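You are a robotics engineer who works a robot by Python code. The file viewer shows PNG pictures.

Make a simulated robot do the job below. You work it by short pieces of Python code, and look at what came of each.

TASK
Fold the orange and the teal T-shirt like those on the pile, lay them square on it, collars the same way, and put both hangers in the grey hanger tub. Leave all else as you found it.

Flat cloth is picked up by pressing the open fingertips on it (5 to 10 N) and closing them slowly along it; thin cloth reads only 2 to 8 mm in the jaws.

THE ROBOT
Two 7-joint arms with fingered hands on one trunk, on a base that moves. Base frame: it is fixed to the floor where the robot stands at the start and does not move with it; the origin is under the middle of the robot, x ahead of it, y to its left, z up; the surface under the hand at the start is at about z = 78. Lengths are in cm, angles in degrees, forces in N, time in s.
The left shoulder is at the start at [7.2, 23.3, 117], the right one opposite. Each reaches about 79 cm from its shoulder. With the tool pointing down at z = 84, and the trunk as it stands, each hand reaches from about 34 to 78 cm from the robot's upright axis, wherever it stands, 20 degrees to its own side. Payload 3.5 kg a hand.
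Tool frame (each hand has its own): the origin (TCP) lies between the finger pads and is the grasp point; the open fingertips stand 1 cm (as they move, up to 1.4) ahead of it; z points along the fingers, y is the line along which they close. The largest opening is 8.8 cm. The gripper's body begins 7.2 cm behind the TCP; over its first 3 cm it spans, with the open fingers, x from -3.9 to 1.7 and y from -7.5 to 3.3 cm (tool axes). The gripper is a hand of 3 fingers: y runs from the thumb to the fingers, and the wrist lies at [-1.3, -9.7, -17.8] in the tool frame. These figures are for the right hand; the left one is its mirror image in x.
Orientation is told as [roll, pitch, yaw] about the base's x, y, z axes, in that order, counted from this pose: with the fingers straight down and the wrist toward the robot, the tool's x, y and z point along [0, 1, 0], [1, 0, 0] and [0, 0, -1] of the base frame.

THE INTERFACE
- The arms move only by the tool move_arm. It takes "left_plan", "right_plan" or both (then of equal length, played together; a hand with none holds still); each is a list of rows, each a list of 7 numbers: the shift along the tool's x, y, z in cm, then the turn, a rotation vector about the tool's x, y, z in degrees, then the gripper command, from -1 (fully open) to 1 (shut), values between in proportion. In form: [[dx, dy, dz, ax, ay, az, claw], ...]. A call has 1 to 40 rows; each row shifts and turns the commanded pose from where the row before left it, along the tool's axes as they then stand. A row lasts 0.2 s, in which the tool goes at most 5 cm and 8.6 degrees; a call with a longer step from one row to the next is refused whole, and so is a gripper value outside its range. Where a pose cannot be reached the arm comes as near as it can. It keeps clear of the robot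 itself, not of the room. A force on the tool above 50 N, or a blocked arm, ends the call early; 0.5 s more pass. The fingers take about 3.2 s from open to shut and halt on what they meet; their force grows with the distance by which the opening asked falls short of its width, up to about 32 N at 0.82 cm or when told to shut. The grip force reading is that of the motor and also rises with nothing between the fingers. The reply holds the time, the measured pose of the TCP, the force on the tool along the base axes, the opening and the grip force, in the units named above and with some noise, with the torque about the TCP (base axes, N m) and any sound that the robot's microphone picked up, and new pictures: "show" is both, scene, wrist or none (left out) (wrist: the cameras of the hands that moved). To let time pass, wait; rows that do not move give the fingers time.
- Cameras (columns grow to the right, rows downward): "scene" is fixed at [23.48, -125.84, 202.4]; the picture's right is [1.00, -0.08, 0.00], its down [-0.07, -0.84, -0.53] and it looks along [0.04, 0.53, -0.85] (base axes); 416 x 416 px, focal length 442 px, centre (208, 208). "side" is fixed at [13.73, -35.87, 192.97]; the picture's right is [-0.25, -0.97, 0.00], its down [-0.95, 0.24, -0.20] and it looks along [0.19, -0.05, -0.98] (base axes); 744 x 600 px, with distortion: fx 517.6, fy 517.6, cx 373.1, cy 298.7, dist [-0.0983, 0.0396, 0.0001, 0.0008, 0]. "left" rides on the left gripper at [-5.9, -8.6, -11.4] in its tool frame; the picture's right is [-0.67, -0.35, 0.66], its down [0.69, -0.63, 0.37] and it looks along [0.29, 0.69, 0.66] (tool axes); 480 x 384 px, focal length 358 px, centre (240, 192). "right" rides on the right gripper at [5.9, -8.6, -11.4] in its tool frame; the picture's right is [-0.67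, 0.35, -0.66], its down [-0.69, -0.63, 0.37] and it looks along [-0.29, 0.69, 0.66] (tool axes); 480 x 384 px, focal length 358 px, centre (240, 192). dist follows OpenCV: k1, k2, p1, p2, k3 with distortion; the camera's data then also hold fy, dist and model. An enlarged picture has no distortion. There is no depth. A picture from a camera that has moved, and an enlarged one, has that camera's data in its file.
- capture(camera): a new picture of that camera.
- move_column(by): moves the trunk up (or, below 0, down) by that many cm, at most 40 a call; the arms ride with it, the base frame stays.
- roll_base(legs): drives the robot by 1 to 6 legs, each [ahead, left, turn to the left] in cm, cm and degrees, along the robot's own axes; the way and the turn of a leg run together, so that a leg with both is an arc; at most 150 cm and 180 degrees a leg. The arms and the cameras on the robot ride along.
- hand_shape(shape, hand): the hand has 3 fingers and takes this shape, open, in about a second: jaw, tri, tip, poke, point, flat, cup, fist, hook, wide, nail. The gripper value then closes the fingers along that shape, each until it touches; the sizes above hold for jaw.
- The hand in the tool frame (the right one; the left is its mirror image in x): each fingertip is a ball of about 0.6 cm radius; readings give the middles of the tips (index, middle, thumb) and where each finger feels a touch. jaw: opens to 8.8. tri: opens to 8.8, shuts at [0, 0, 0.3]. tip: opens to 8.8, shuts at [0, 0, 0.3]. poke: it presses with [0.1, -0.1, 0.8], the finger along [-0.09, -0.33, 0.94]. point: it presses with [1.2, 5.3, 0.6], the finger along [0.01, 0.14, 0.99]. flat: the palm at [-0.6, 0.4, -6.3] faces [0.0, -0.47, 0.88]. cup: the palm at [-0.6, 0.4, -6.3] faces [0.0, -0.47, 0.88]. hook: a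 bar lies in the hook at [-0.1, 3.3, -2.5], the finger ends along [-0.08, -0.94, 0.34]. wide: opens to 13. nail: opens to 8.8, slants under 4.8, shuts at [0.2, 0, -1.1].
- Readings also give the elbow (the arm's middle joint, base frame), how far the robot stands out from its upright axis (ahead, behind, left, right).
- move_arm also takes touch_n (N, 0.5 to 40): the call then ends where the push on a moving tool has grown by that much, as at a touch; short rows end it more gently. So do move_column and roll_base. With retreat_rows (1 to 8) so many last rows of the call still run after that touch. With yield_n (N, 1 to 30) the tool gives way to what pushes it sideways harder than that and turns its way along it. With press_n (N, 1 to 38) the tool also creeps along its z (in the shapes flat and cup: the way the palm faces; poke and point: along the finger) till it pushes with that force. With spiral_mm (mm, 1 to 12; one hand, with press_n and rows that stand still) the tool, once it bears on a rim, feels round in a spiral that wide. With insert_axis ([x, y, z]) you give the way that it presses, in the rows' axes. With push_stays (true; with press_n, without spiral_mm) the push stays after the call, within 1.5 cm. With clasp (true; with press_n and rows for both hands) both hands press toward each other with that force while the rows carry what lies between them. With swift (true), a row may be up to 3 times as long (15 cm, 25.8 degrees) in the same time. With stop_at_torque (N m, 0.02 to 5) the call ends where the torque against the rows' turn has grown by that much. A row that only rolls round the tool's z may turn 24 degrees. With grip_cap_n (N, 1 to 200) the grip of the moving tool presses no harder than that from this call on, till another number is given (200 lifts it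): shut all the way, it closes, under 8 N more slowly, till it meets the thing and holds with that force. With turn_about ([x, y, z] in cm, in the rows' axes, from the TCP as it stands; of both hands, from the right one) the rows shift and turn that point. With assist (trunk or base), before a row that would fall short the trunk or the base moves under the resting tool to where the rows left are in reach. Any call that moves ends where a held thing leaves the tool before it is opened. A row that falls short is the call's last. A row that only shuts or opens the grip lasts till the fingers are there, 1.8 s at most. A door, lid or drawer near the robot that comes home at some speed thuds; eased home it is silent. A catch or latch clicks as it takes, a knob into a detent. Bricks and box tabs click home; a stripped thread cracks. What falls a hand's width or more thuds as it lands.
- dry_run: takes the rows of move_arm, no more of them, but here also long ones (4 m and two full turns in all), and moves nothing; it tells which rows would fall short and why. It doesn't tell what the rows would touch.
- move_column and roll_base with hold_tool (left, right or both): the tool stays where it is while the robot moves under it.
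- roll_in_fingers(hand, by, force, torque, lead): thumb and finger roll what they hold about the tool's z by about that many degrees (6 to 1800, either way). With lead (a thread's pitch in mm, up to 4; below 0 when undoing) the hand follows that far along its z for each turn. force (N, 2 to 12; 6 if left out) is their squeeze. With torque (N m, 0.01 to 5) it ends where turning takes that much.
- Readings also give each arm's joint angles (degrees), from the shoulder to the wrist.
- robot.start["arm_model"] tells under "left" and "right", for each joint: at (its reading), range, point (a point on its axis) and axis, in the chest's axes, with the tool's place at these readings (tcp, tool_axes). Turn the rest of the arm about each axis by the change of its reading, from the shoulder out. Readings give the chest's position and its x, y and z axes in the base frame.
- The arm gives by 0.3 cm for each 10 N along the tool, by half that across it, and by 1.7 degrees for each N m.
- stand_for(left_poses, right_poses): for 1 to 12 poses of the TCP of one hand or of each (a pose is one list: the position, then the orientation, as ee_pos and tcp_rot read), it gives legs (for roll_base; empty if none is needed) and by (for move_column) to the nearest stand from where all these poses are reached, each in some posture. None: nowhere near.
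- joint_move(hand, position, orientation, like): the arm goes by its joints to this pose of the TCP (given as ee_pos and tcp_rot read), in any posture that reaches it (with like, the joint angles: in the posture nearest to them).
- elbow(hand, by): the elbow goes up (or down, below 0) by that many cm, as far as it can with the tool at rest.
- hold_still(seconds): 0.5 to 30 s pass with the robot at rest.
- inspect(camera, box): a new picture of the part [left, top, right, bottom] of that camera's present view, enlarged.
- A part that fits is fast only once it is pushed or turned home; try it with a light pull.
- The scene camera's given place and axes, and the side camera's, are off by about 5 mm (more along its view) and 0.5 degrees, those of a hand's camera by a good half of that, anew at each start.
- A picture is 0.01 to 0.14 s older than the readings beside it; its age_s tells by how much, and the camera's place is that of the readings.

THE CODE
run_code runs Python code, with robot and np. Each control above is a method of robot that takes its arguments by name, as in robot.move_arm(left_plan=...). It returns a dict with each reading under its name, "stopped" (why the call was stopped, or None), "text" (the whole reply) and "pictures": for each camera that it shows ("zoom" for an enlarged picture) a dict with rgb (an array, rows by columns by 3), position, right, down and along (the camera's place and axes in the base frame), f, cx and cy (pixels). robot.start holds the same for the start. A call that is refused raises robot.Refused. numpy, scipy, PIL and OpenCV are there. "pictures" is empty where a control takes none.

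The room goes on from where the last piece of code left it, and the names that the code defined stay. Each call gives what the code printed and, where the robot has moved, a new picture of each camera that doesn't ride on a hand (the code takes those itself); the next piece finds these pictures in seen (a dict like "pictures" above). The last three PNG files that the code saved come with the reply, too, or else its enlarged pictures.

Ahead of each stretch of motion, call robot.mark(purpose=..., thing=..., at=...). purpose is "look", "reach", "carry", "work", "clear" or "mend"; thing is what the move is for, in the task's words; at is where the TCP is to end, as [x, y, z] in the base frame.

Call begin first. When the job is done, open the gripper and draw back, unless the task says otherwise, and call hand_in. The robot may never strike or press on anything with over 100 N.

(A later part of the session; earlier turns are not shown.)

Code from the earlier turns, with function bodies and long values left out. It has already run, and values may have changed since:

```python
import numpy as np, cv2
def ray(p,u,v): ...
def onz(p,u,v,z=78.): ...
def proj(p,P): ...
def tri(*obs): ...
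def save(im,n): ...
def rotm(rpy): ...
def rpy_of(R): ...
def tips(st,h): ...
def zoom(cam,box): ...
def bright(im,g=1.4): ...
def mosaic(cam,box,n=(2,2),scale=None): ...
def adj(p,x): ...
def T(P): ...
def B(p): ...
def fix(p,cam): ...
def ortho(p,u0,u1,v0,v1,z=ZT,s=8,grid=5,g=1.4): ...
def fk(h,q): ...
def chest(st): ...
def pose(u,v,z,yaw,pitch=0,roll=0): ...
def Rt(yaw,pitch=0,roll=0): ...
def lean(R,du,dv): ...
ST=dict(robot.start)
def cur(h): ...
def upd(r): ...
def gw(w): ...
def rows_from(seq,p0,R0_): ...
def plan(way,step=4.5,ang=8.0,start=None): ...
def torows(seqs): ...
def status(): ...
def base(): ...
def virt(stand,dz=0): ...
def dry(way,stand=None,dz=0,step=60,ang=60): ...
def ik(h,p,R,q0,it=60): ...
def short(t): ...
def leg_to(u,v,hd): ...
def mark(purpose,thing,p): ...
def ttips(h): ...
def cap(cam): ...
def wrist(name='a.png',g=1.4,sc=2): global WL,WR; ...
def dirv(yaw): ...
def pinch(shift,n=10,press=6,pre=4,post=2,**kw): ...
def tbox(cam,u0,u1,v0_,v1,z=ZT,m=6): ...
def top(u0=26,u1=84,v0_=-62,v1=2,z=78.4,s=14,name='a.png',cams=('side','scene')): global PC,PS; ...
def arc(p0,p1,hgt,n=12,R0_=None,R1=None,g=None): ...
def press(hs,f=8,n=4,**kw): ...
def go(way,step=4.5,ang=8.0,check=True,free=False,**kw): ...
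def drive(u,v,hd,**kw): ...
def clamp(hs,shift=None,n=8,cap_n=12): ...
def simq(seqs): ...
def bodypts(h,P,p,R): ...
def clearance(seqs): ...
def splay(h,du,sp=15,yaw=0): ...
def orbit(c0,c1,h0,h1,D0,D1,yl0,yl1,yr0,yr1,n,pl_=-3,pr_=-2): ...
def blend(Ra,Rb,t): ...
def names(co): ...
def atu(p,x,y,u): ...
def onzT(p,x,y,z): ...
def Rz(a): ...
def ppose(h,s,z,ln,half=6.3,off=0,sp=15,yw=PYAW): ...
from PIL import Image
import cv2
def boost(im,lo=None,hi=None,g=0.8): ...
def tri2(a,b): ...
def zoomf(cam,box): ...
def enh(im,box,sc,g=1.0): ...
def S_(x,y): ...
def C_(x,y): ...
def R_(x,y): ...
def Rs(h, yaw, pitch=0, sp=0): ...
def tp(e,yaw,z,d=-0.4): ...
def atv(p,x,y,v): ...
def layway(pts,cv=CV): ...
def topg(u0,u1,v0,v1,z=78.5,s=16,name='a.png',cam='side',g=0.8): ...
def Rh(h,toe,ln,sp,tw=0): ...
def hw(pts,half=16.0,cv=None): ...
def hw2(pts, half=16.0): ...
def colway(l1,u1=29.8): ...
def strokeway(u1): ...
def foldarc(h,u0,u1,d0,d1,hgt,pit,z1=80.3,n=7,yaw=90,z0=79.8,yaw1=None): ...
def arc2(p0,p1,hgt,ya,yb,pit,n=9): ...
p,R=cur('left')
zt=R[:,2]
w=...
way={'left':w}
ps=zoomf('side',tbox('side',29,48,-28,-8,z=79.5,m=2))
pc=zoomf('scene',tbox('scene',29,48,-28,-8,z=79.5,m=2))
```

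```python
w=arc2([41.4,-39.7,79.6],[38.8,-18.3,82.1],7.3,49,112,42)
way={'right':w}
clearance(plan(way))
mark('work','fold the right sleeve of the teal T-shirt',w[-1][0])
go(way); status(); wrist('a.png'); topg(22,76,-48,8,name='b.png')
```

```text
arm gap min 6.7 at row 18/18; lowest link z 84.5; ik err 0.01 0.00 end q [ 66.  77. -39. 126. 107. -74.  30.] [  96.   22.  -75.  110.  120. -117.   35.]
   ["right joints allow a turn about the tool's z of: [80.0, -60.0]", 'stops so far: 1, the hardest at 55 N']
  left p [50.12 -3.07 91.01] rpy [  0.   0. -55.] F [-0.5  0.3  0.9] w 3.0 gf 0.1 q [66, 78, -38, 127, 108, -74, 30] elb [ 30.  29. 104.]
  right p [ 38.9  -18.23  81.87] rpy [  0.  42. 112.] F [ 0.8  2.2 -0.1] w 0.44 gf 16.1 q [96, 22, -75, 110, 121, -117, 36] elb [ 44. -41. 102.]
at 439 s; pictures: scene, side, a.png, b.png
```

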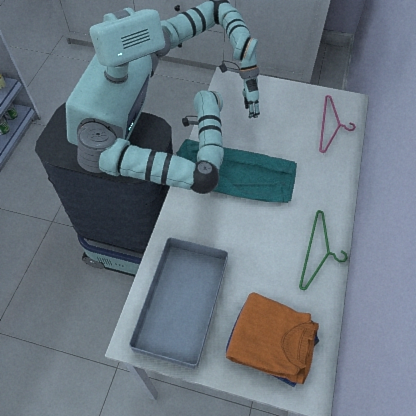

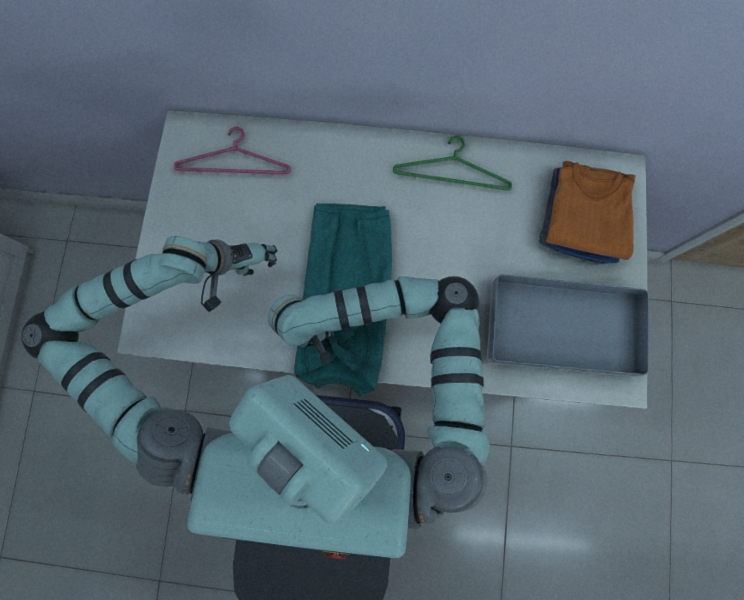

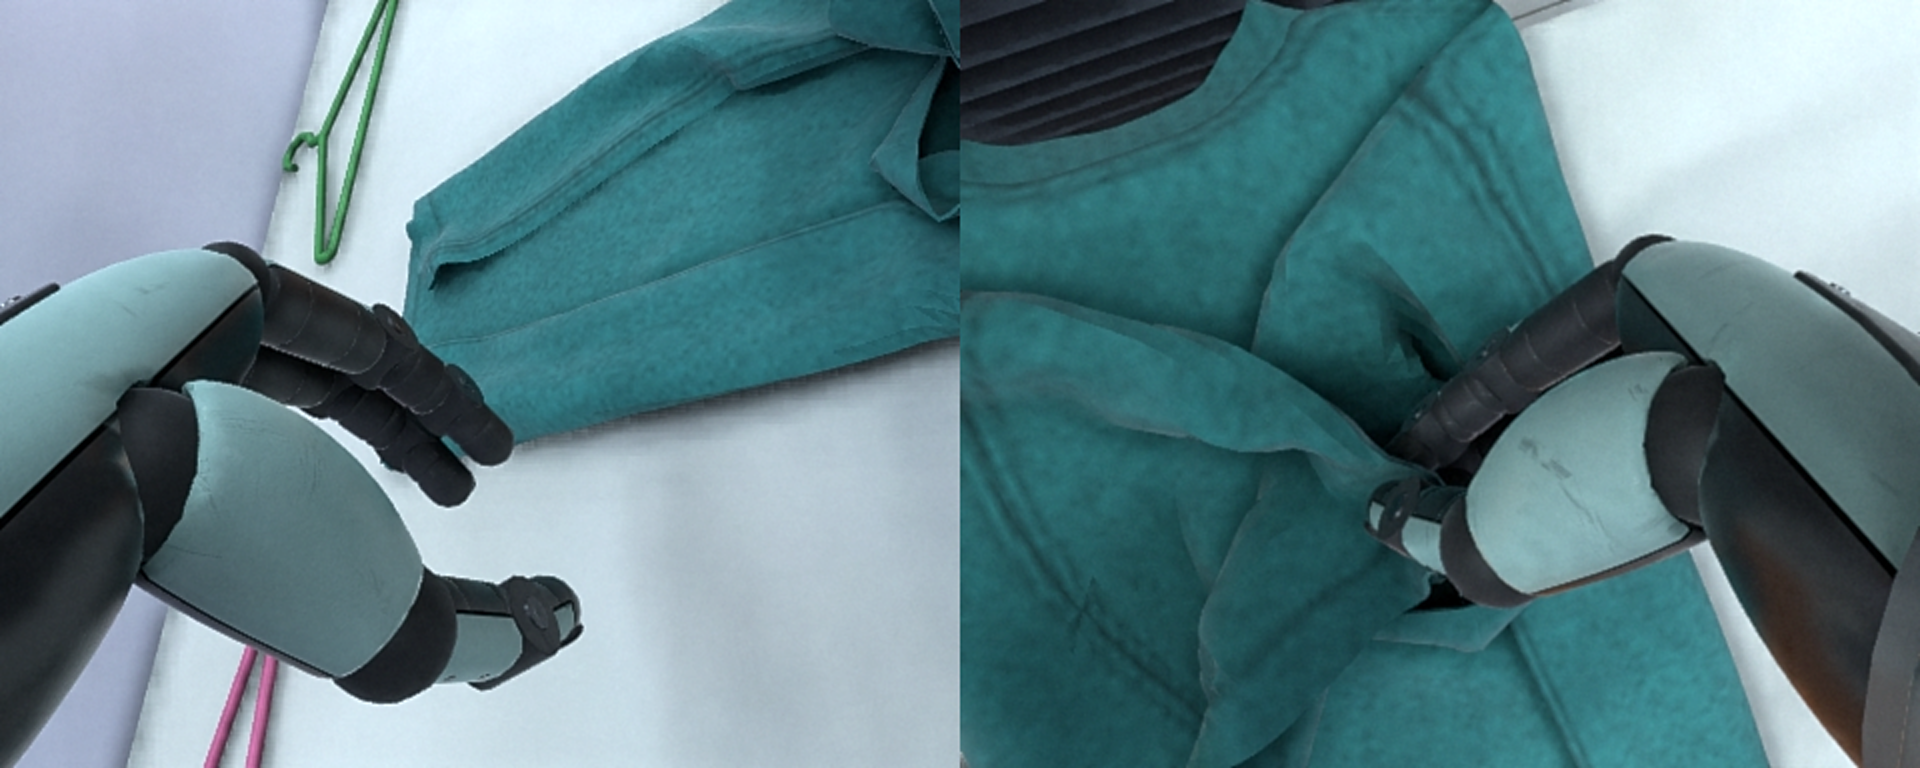

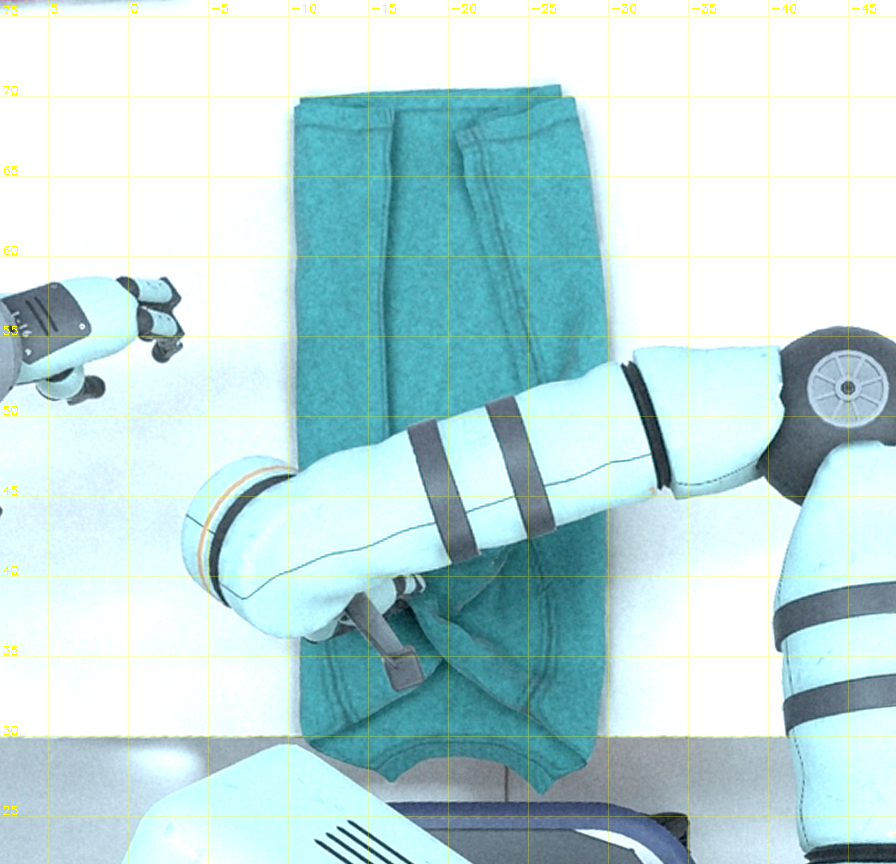

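```python
p,R=cur('right'); zt=R[:,2]
p=p+[0,0.3,-0.1]
w=[(p,R,None,1),(p+[0,0,0.35],R,gw(1.5),3),(p+[0,0,0.35]-1.8*zt,R,gw(1.7),2),(p+[0.3,1.5,5.0],Rt(108,36),gw(2.0),2),([44,-27,91],Rt(80,12),gw(3.0)),([53,-34,91],Rt(50,-4),gw(3.0))]
way={'right':w}
clearance(plan(way))
mark('clear','right sleeve of the teal T-shirt',w[-1][0])
go(way,free=True); status(); topg(22,76,-48,8,name='b.png'); wrist('a.png')
```

```text
arm gap min 5.3 at row 6/18; lowest link z 84.2; ik err 0.00 0.02 end q [ 66.  77. -39. 126. 107. -74.  30.] [ 60.  65. -30. 123.  99. -82.  38.]
   ["right joints allow a turn about the tool's z of: [90.0, -90.0]", 'stops so far: 1, the hardest at 55 N']
  left p [50.12 -3.13 91.02] rpy [  0.   0. -55.] F [-0.6  1.3  0.6] w 3.0 gf 0.0 q [66, 78, -38, 127, 108, -74, 30] elb [ 30.  29. 104.]
  right p [ 53.   -33.98  91.05] rpy [-0. -4. 50.] F [0.7 1.8 0.8] w 2.89 gf 0.1 q [61, 65, -30, 124, 99, -83, 39] elb [ 33. -66.  99.]
at 444 s; pictures: scene, side, b.png, a.png
```

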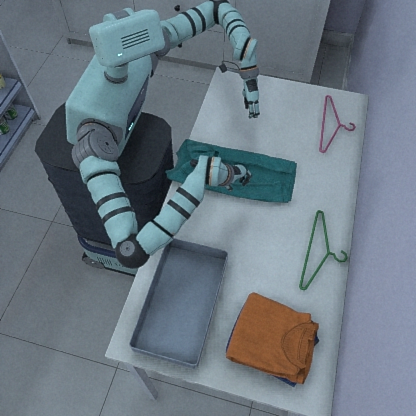

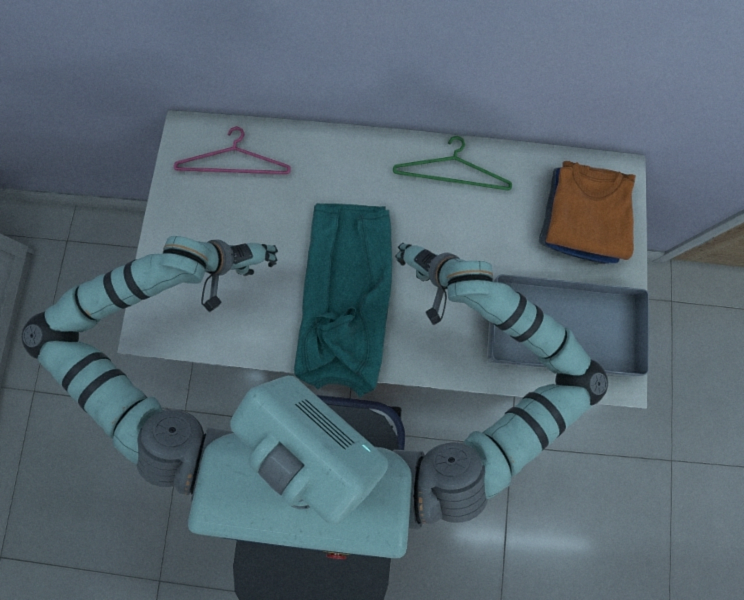

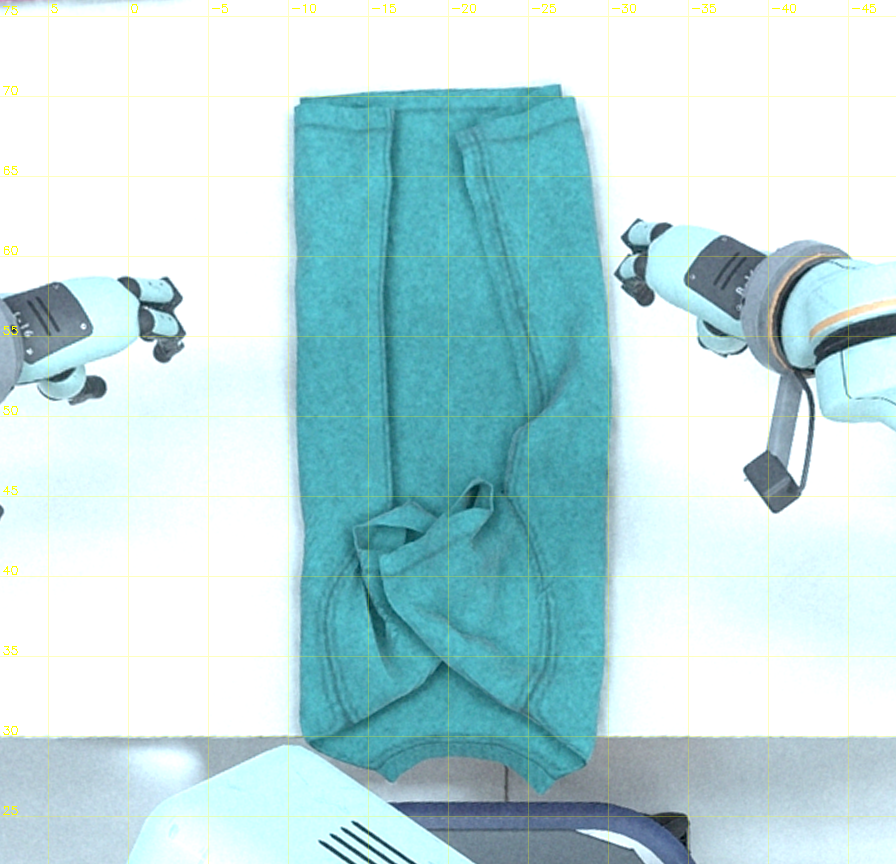

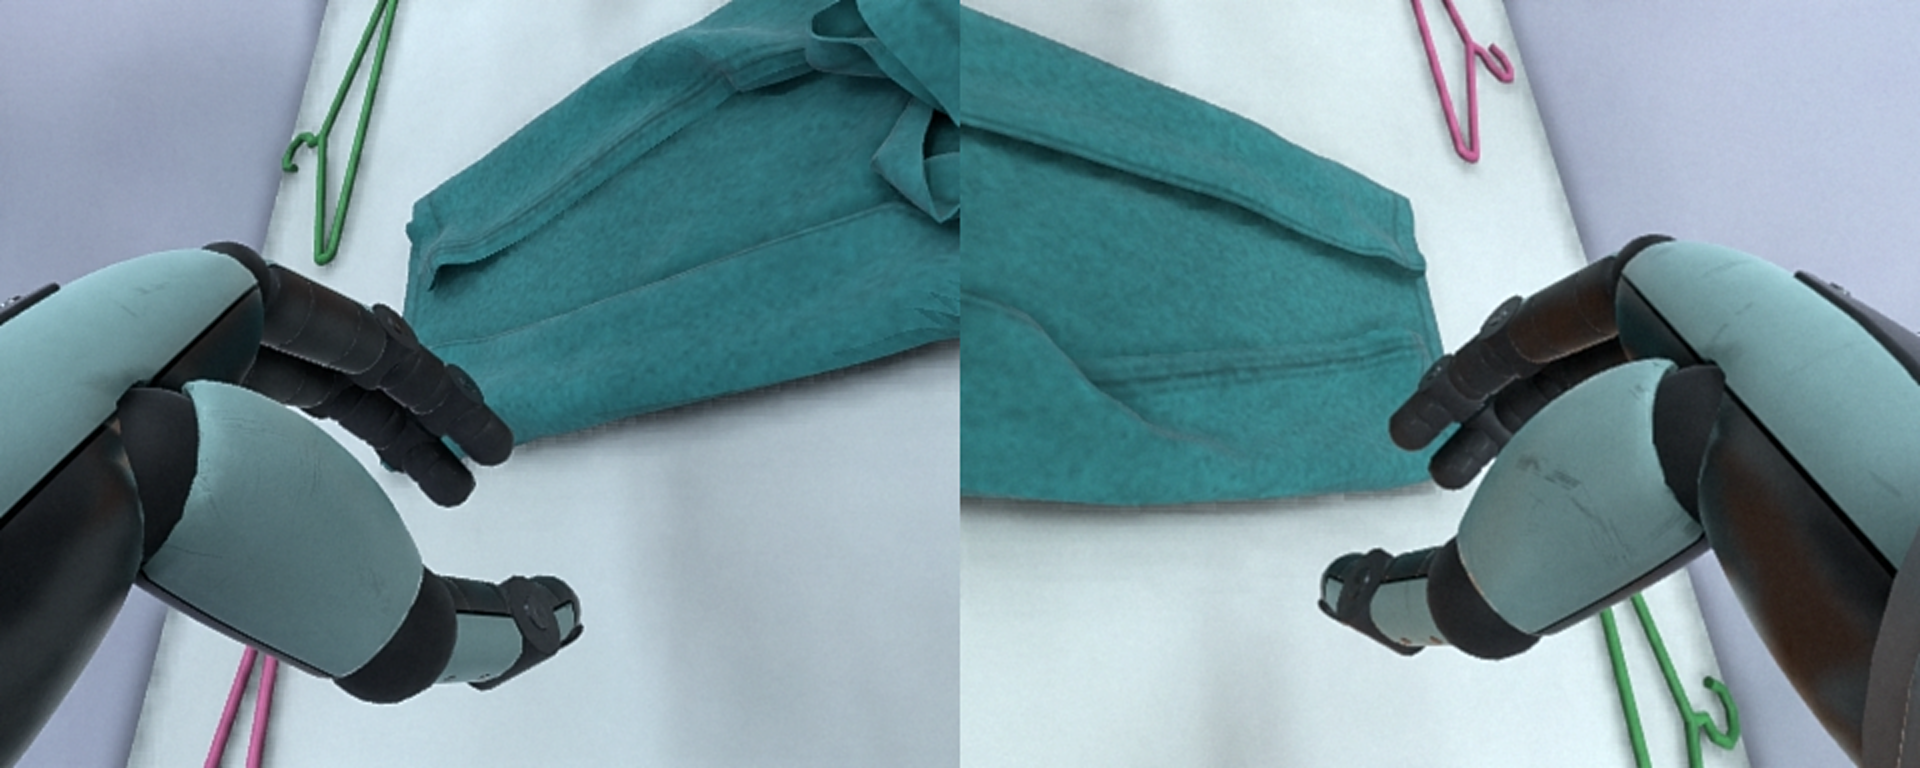

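```python
import linecache
fn=go.__code__.co_filename; print(fn, ppose.__code__.co_filename, splay.__code__.co_filename, arc2.__code__.co_filename)
pre=fn[:4]
ks=[k for k in linecache.cache if k.startswith(pre)]
print(len(ks),ks[:3],ks[-3:])
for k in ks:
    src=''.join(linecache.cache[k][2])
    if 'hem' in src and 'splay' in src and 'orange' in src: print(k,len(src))
```

```text
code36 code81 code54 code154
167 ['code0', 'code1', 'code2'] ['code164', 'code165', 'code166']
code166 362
at 444 s; pictures: none, as the robot has not moved
```

```python
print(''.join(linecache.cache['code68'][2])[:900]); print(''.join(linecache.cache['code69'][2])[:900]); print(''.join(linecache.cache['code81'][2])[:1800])
CVt=-20.0
way={h:[(np.array([u,CVt+sg*d,z]),splay(h,ln),None) for u,d,z,ln in [(38.7,6.4,94,30),(33.4,6.4,88.7,52),(31.6,6.4,85.2,62),(29.7,7,80.9,68),(23,7.6,80.3,68),(24.3,7.2,78.8,75),(29.7,6.4,78.8,75),(30.9,6.3,80.6,70),(33.6,6.35,90.3,45),(37.8,6.35,109.5,8)]] for h,sg in(('left',1),('right',-1))}
print(short(dry(way,stand=(-18.3,-20,0))))
print(ST['text'])
```

```text
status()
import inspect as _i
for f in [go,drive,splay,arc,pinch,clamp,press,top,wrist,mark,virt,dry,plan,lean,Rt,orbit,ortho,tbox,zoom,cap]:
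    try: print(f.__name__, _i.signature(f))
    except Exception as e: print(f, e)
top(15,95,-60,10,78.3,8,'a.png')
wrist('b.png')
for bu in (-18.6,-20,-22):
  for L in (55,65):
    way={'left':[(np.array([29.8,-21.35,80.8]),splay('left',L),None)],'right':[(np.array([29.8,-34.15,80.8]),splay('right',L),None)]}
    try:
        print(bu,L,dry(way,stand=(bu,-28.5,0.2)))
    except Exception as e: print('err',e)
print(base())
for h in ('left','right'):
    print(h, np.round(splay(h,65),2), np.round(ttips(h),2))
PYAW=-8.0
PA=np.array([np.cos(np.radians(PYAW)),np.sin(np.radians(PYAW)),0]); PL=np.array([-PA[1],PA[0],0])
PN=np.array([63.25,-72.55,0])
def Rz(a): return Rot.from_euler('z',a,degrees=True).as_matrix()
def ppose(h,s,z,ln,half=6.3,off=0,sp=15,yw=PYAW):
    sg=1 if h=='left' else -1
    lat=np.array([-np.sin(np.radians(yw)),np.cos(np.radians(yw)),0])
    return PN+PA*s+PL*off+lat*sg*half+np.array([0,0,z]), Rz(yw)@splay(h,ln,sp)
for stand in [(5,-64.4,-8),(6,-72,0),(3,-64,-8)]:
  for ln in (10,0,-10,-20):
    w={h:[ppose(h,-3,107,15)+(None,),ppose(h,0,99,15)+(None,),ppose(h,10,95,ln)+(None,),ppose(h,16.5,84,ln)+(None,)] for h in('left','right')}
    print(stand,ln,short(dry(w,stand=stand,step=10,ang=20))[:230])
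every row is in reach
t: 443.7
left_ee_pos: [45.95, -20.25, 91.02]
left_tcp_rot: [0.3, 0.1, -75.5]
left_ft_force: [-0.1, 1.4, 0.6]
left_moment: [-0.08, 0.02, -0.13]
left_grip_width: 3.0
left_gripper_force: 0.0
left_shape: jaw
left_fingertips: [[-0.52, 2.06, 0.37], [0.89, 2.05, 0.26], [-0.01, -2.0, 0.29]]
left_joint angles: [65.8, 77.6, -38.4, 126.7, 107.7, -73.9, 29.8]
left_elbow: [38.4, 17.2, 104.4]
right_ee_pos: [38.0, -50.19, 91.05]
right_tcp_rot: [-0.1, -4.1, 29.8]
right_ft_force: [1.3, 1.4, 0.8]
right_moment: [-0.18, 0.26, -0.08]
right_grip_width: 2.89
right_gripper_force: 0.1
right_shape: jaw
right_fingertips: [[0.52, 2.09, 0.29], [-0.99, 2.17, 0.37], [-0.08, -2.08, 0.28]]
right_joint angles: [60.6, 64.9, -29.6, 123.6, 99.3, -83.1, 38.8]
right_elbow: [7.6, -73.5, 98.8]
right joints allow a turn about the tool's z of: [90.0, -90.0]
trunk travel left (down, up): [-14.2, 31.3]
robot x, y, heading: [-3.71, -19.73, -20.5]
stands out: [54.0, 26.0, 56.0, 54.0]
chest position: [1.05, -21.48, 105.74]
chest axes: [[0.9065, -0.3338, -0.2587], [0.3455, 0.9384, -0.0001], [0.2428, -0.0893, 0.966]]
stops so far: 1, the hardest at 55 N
at 444 s; pictures: scene, side
```

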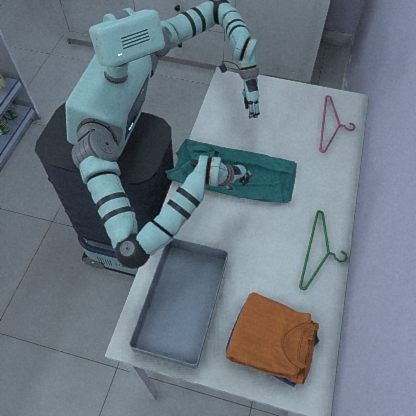

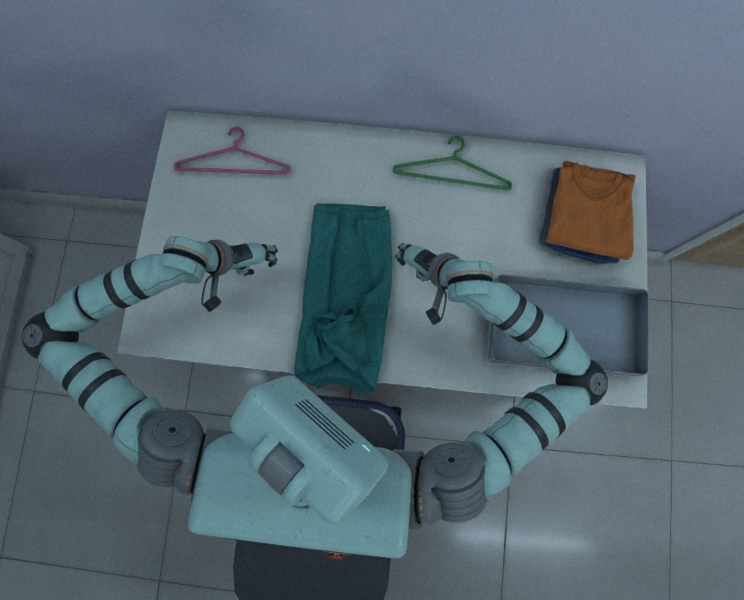

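```python
g=gw(3.6)
way={'left':[([62,-9.5,87.5],Rt(-32),g),([69.2,-13.1,83],Rt(-22),None),([69.3,-13.2,80.6],None,None,2)],
     'right':[([63,-29.5,87.5],Rt(32),g),([69.5,-25.5,83],Rt(22),None),([69.6,-25.4,80.6],None,None,2)]}
clearance(plan(way))
mark('reach','hem of the teal T-shirt',[69.3,-13.2,79.3])
go(way); status(); print(ttips('left'),ttips('right')); wrist('b.png')
z=zoom('scene',tbox('scene',62,76,-30,-9,z=79,m=2)); save(cv2.resize(boost(z['rgb'],g=0.8),None,fx=2,fy=2,interpolation=cv2.INTER_CUBIC),'c.png')
```

```text
arm gap min 3.3 at row 9/9; lowest link z 85.3; ik err 0.02 0.02 end q [ 79.  38. -56.  80.  71. -75.  57.] [ 75.  33. -47.  78.  68. -80.  54.]
   ["left joints allow a turn about the tool's z of: [70.0, -90.0]", "right joints allow a turn about the tool's z of: [80.0, -70.0]", 'stops so far: 1, the hardest at 55 N']
  left p [ 69.25 -13.18  80.59] rpy [ -0.   0. -22.] F [-0.1  1.5  0.8] w 3.55 gf 0.0 q [79, 39, -56, 81, 72, -75, 58] elb [42. 13. 97.]
  right p [ 69.56 -25.33  80.58] rpy [ 0.  0. 22.] F [0.5 1.2 0.5] w 3.48 gf 0.0 q [75, 33, -48, 80, 68, -81, 56] elb [ 41. -51.  95.]
[[ 71.14 -14.56  80.24]
 [ 71.87 -13.36  80.15]
 [ 66.94 -12.23  80.44]] [[ 71.59 -24.    80.28]
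 [ 72.14 -25.35  80.21]
 [ 67.26 -26.28  80.25]]
at 447 s; pictures: scene, side, b.png, c.png
```

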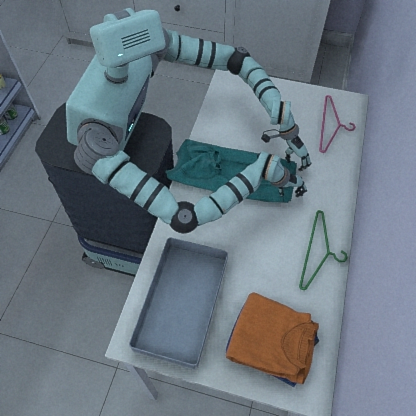

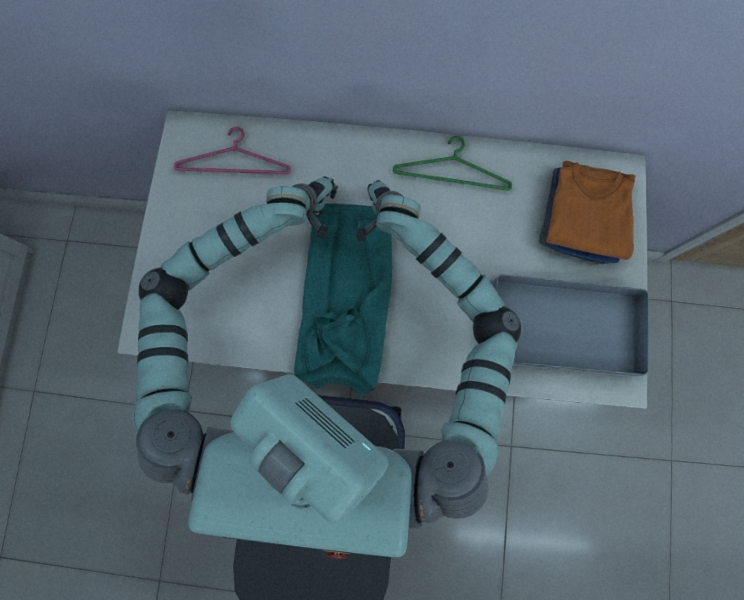

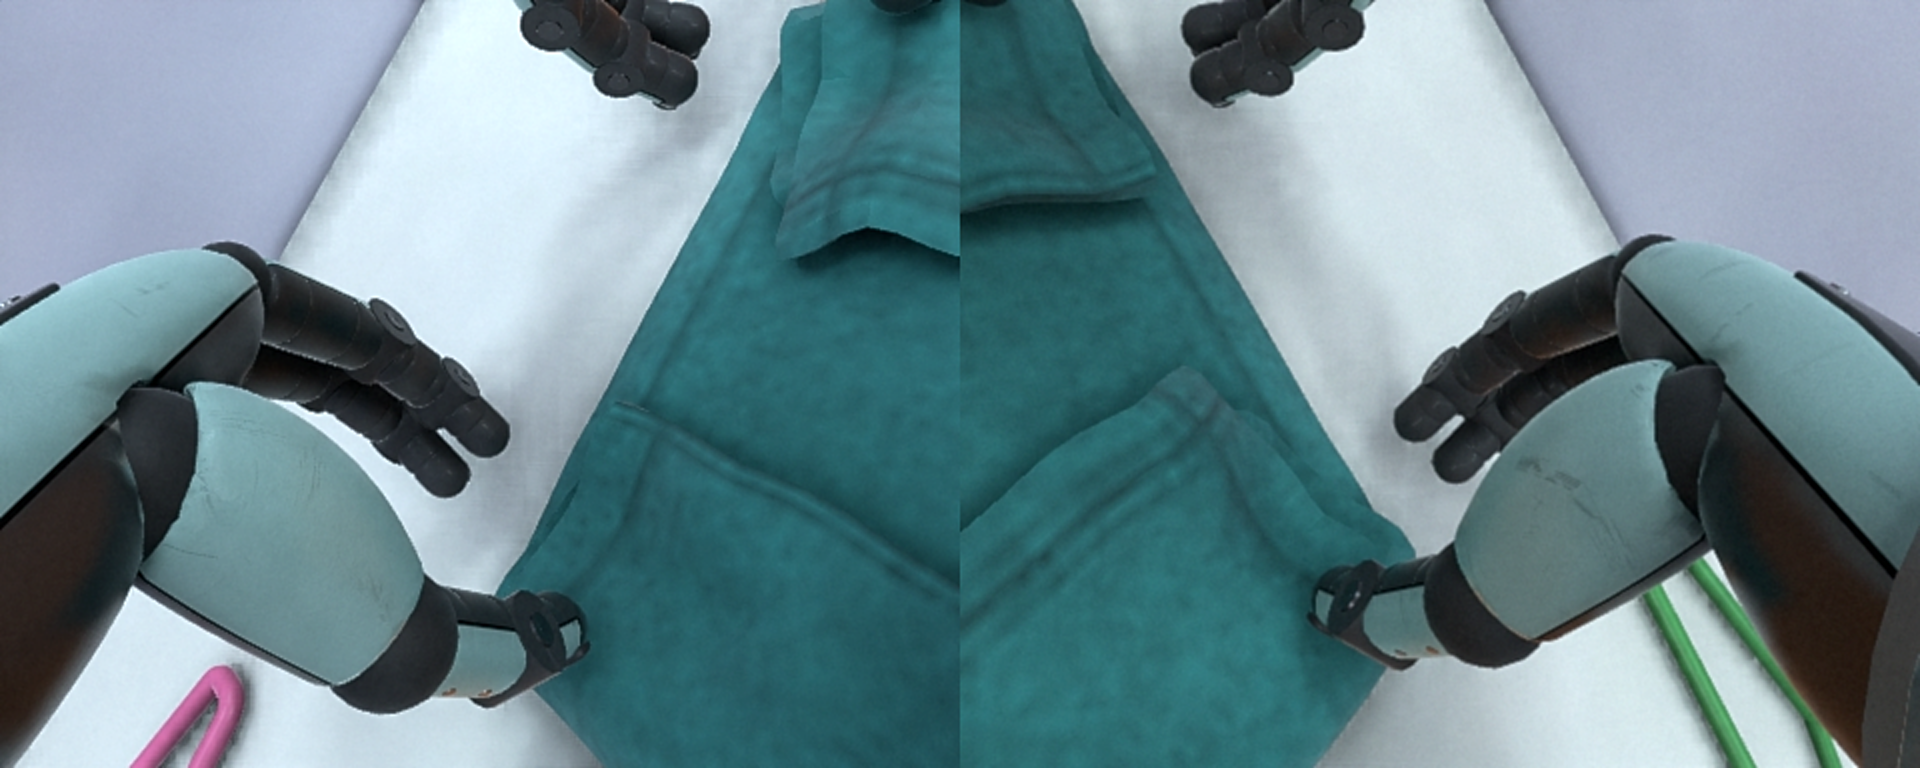

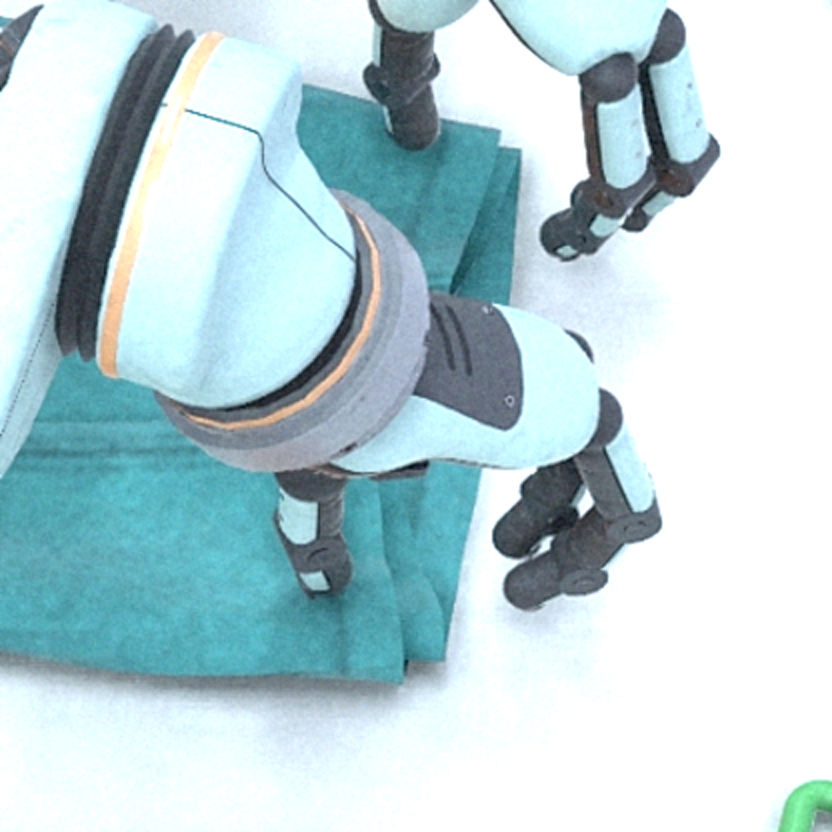

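```python
r=go({'left':[([69.15,-13.3,79.45],None,None,2)],'right':[([69.35,-25.3,79.45],None,None,2)]})
mark('work','fold the teal T-shirt in half',[68,-12.9,79.1])
r=pinch({'left':-1.3,'right':-1.3},n=9,pre=3,press=5,grip_cap_n=16); status(); wrist('b.png')
z=zoom('scene',tbox('scene',62,76,-30,-9,z=79,m=2)); save(cv2.resize(boost(z['rgb'],g=0.8),None,fx=2,fy=2,interpolation=cv2.INTER_CUBIC),'c.png')
```

```text
["left joints allow a turn about the tool's z of: [70.0, -80.0]", "right joints allow a turn about the tool's z of: [80.0, -70.0]", 'stops so far: 1, the hardest at 55 N']
['t: 450.8', "left joints allow a turn about the tool's z of: [80.0, -110.0]", "right joints allow a turn about the tool's z of: [100.0, -80.0]", 'stops so far: 1, the hardest at 55 N'] None
  left p [ 68.01 -12.85  79.16] rpy [ -0.   0. -22.] F [ 0.6 -1.4  5.7] w 0.59 gf 16.0 q [76, 40, -56, 84, 70, -74, 59] elb [41. 14. 96.]
  right p [ 68.18 -25.7   79.06] rpy [ 0. -0. 22.] F [2.2 2.3 5.2] w 0.96 gf 16.8 q [72, 34, -49, 83, 66, -80, 57] elb [ 40. -52.  94.]
at 451 s; pictures: scene, side, b.png, c.png
```

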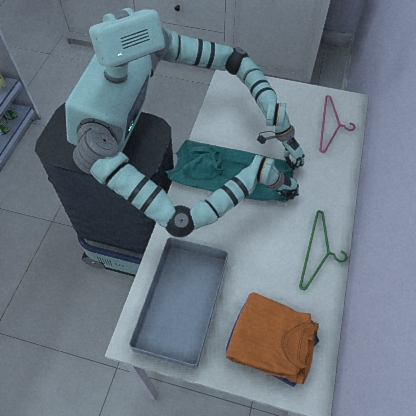

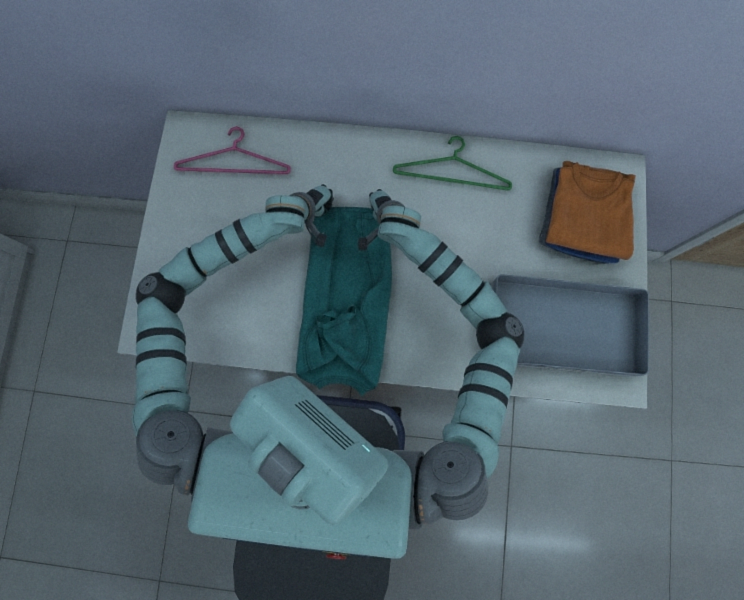

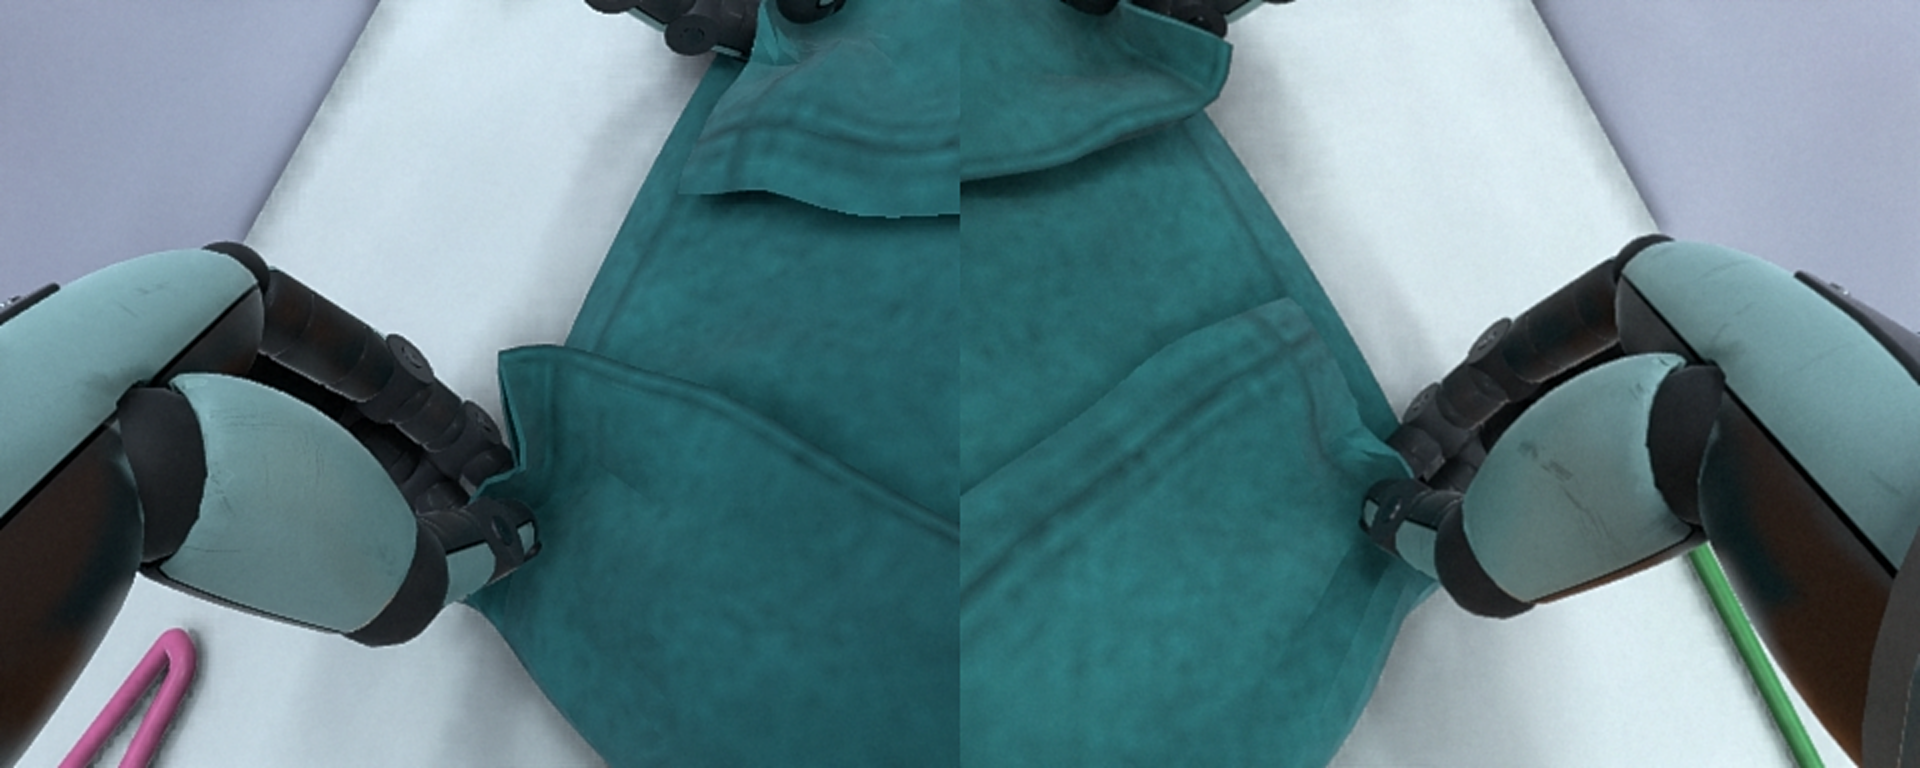

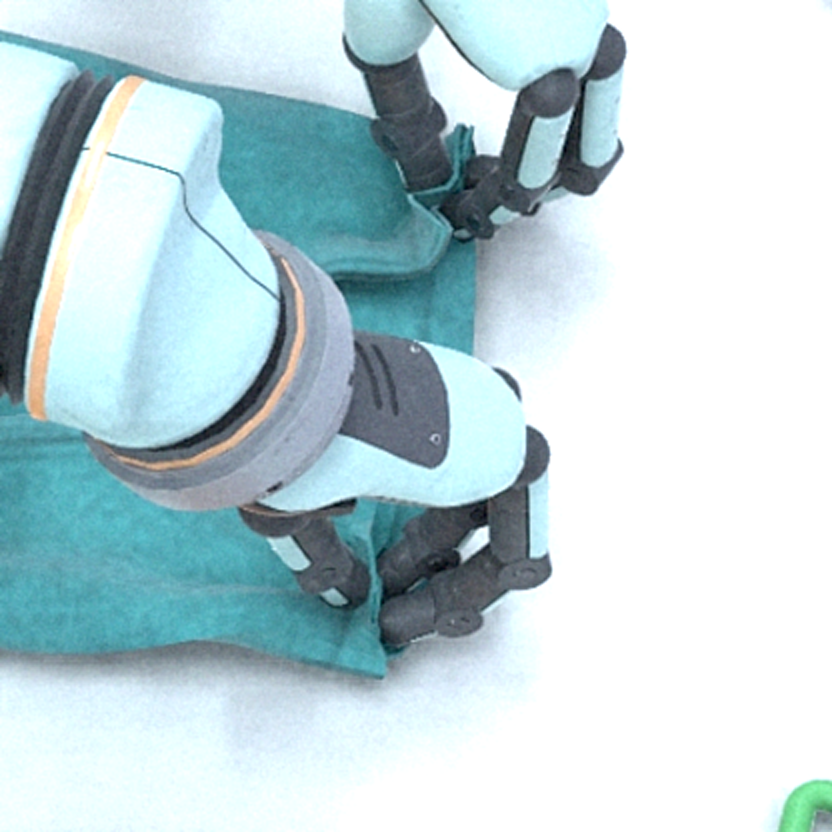

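```python
way={}
for h,v in(('left',-13.15),('right',-25.95)):
    p,R=cur(h); sg=1 if h=='right' else -1; R1=splay(h,30,9,sg*10)
    way[h]=[([48.8+(p[0]-48.8)*np.cos(a),p[1]+(v-p[1])*k/8,79.2+17.2*np.sin(a)],blend(R,R1,k/8),None) for k,a in zip(range(1,9),np.radians(np.linspace(7,54,8)))]
clearance(plan(way))
mark('work','fold the teal T-shirt in half',[29.8,-13.2,80.8])
r=go(way); status(); wrist('b.png')
z=zoom('scene',tbox('scene',26,70,-32,-8,z=86,m=8)); save(cv2.resize(boost(z['rgb'],g=0.8),None,fx=2,fy=2,interpolation=cv2.INTER_CUBIC),'c.png')
```

```text
arm gap min 3.4 at row 8/8; lowest link z 86.0; ik err 0.00 0.00 end q [ 69.  49. -49. 126.  43. -94.  98.] [ 63.  43. -41. 126.  42. -97.  91.]
   ["left joints allow a turn about the tool's z of: [60.0, -80.0]", "right joints allow a turn about the tool's z of: [80.0, -300.0]", 'stops so far: 1, the hardest at 55 N']
  left p [ 60.12 -13.19  92.86] rpy [ -3. -31. -11.] F [-0.3 -0.6  0.6] w 0.37 gf 15.8 q [68, 49, -48, 127, 43, -96, 98] elb [38. 20. 96.]
  right p [ 60.21 -26.12  92.91] rpy [  3. -31.  12.] F [-0.2 -0.1  0.3] w 0.89 gf 16.1 q [62, 42, -40, 126, 42, -97, 90] elb [ 37. -57.  92.]
at 454 s; pictures: scene, side, b.png, c.png
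```

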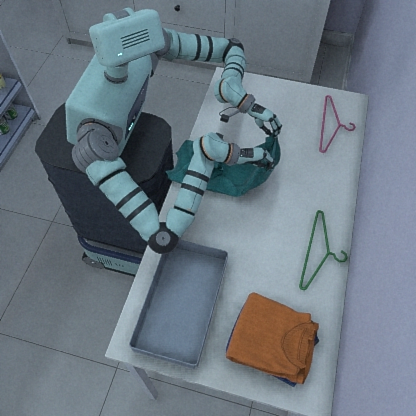

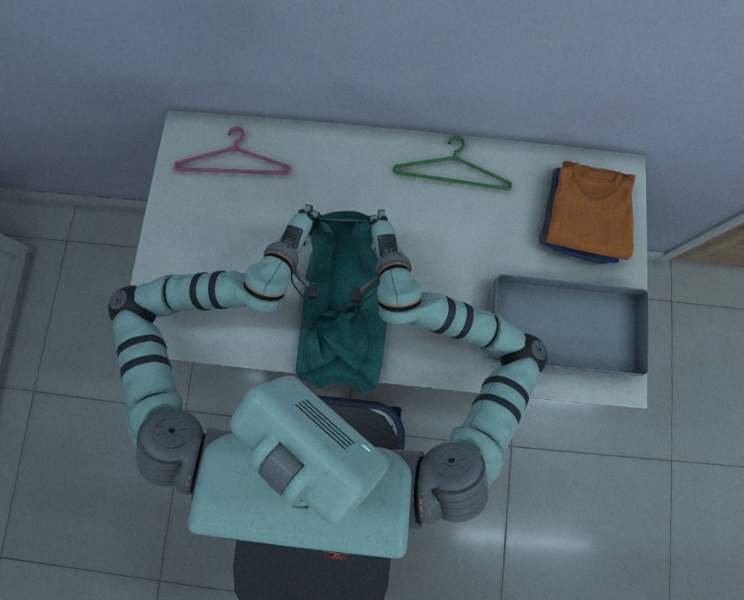

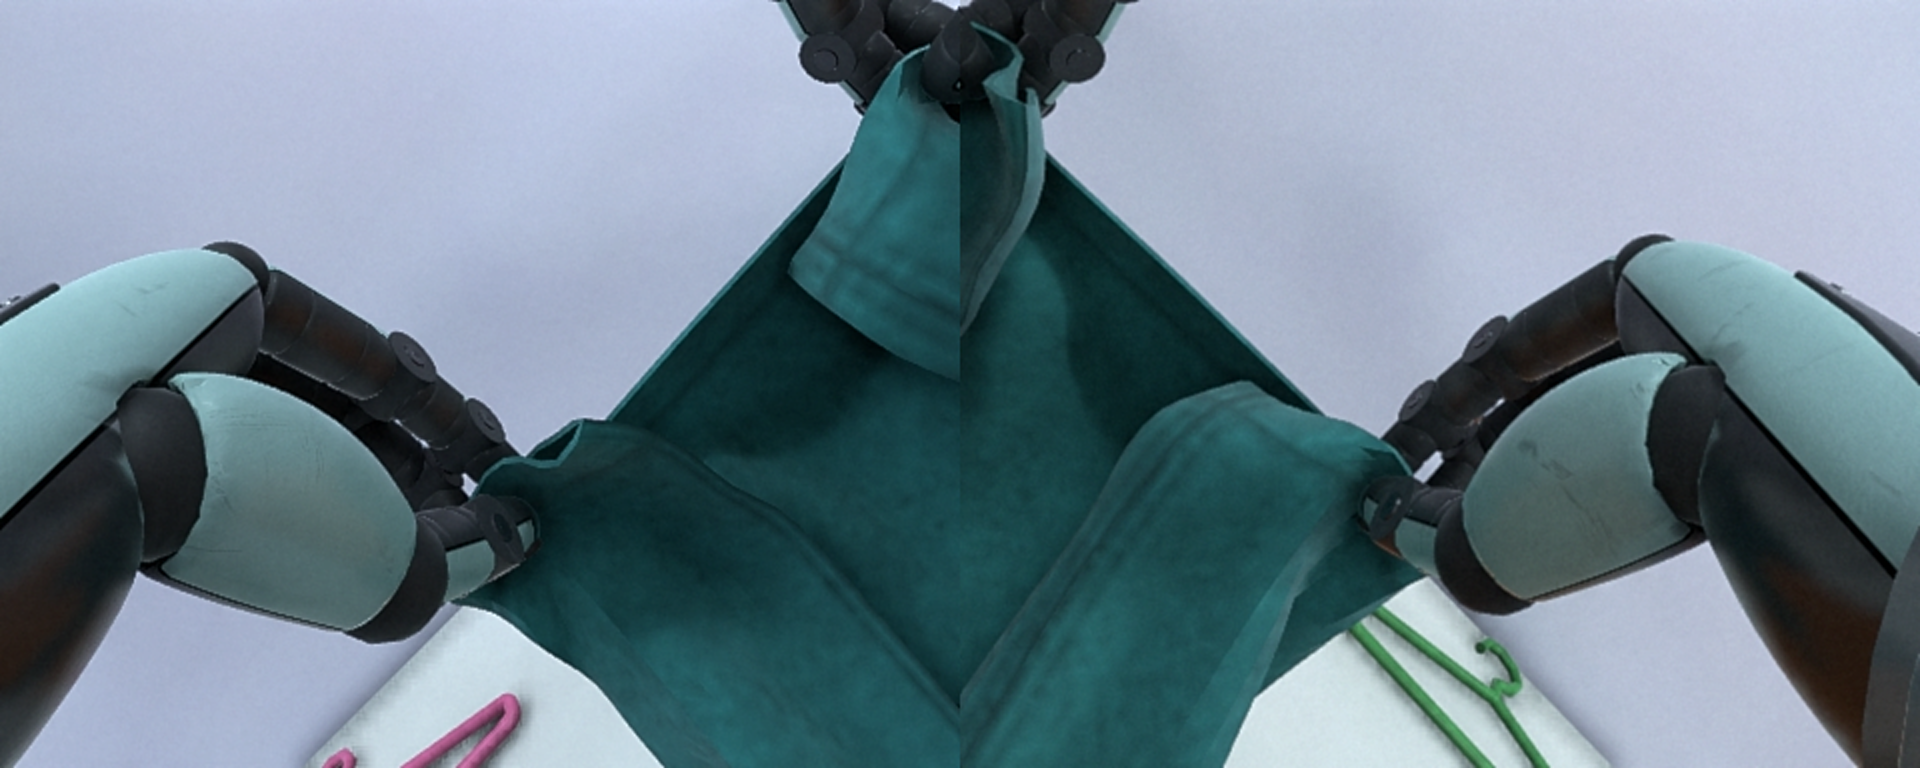

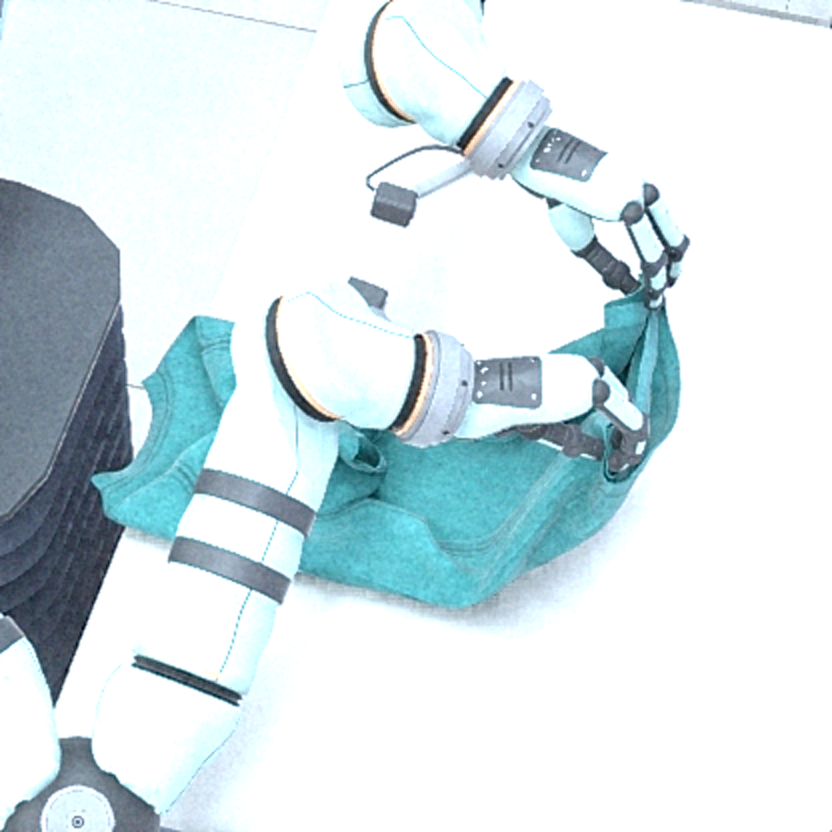

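```python
print(base())
r=drive(-18.3,-20.15,-0.3)
status(); print(base())
topg(18,62,-40,0,z=79,s=18,name='a.png')
wrist('b.png')
z=zoom('scene',tbox('scene',24,56,-32,-8,z=84,m=8)); save(cv2.resize(boost(z['rgb'],g=0.8),None,fx=2,fy=2,interpolation=cv2.INTER_CUBIC),'c.png')
```

```text
[  3.34 -19.79  -0.29]
drive [-21.6  -0.5  -0. ] None [-18.46 -20.03   0.01]
  left p [ 38.39 -13.64  92.83] rpy [ -3. -31. -11.] F [ 0.7 -0.2  1.2] w 0.37 gf 16.6 q [68, 49, -48, 127, 43, -95, 98] elb [16. 19. 96.]
  right p [ 38.51 -26.53  92.89] rpy [  3. -31.  12.] F [-1.7 -1.4 -2. ] w 0.33 gf 16.1 q [62, 42, -40, 126, 42, -97, 90] elb [ 15. -58.  92.]
[-18.46 -20.03   0.01]
at 456 s; pictures: scene, side, a.png, b.png, c.png
```

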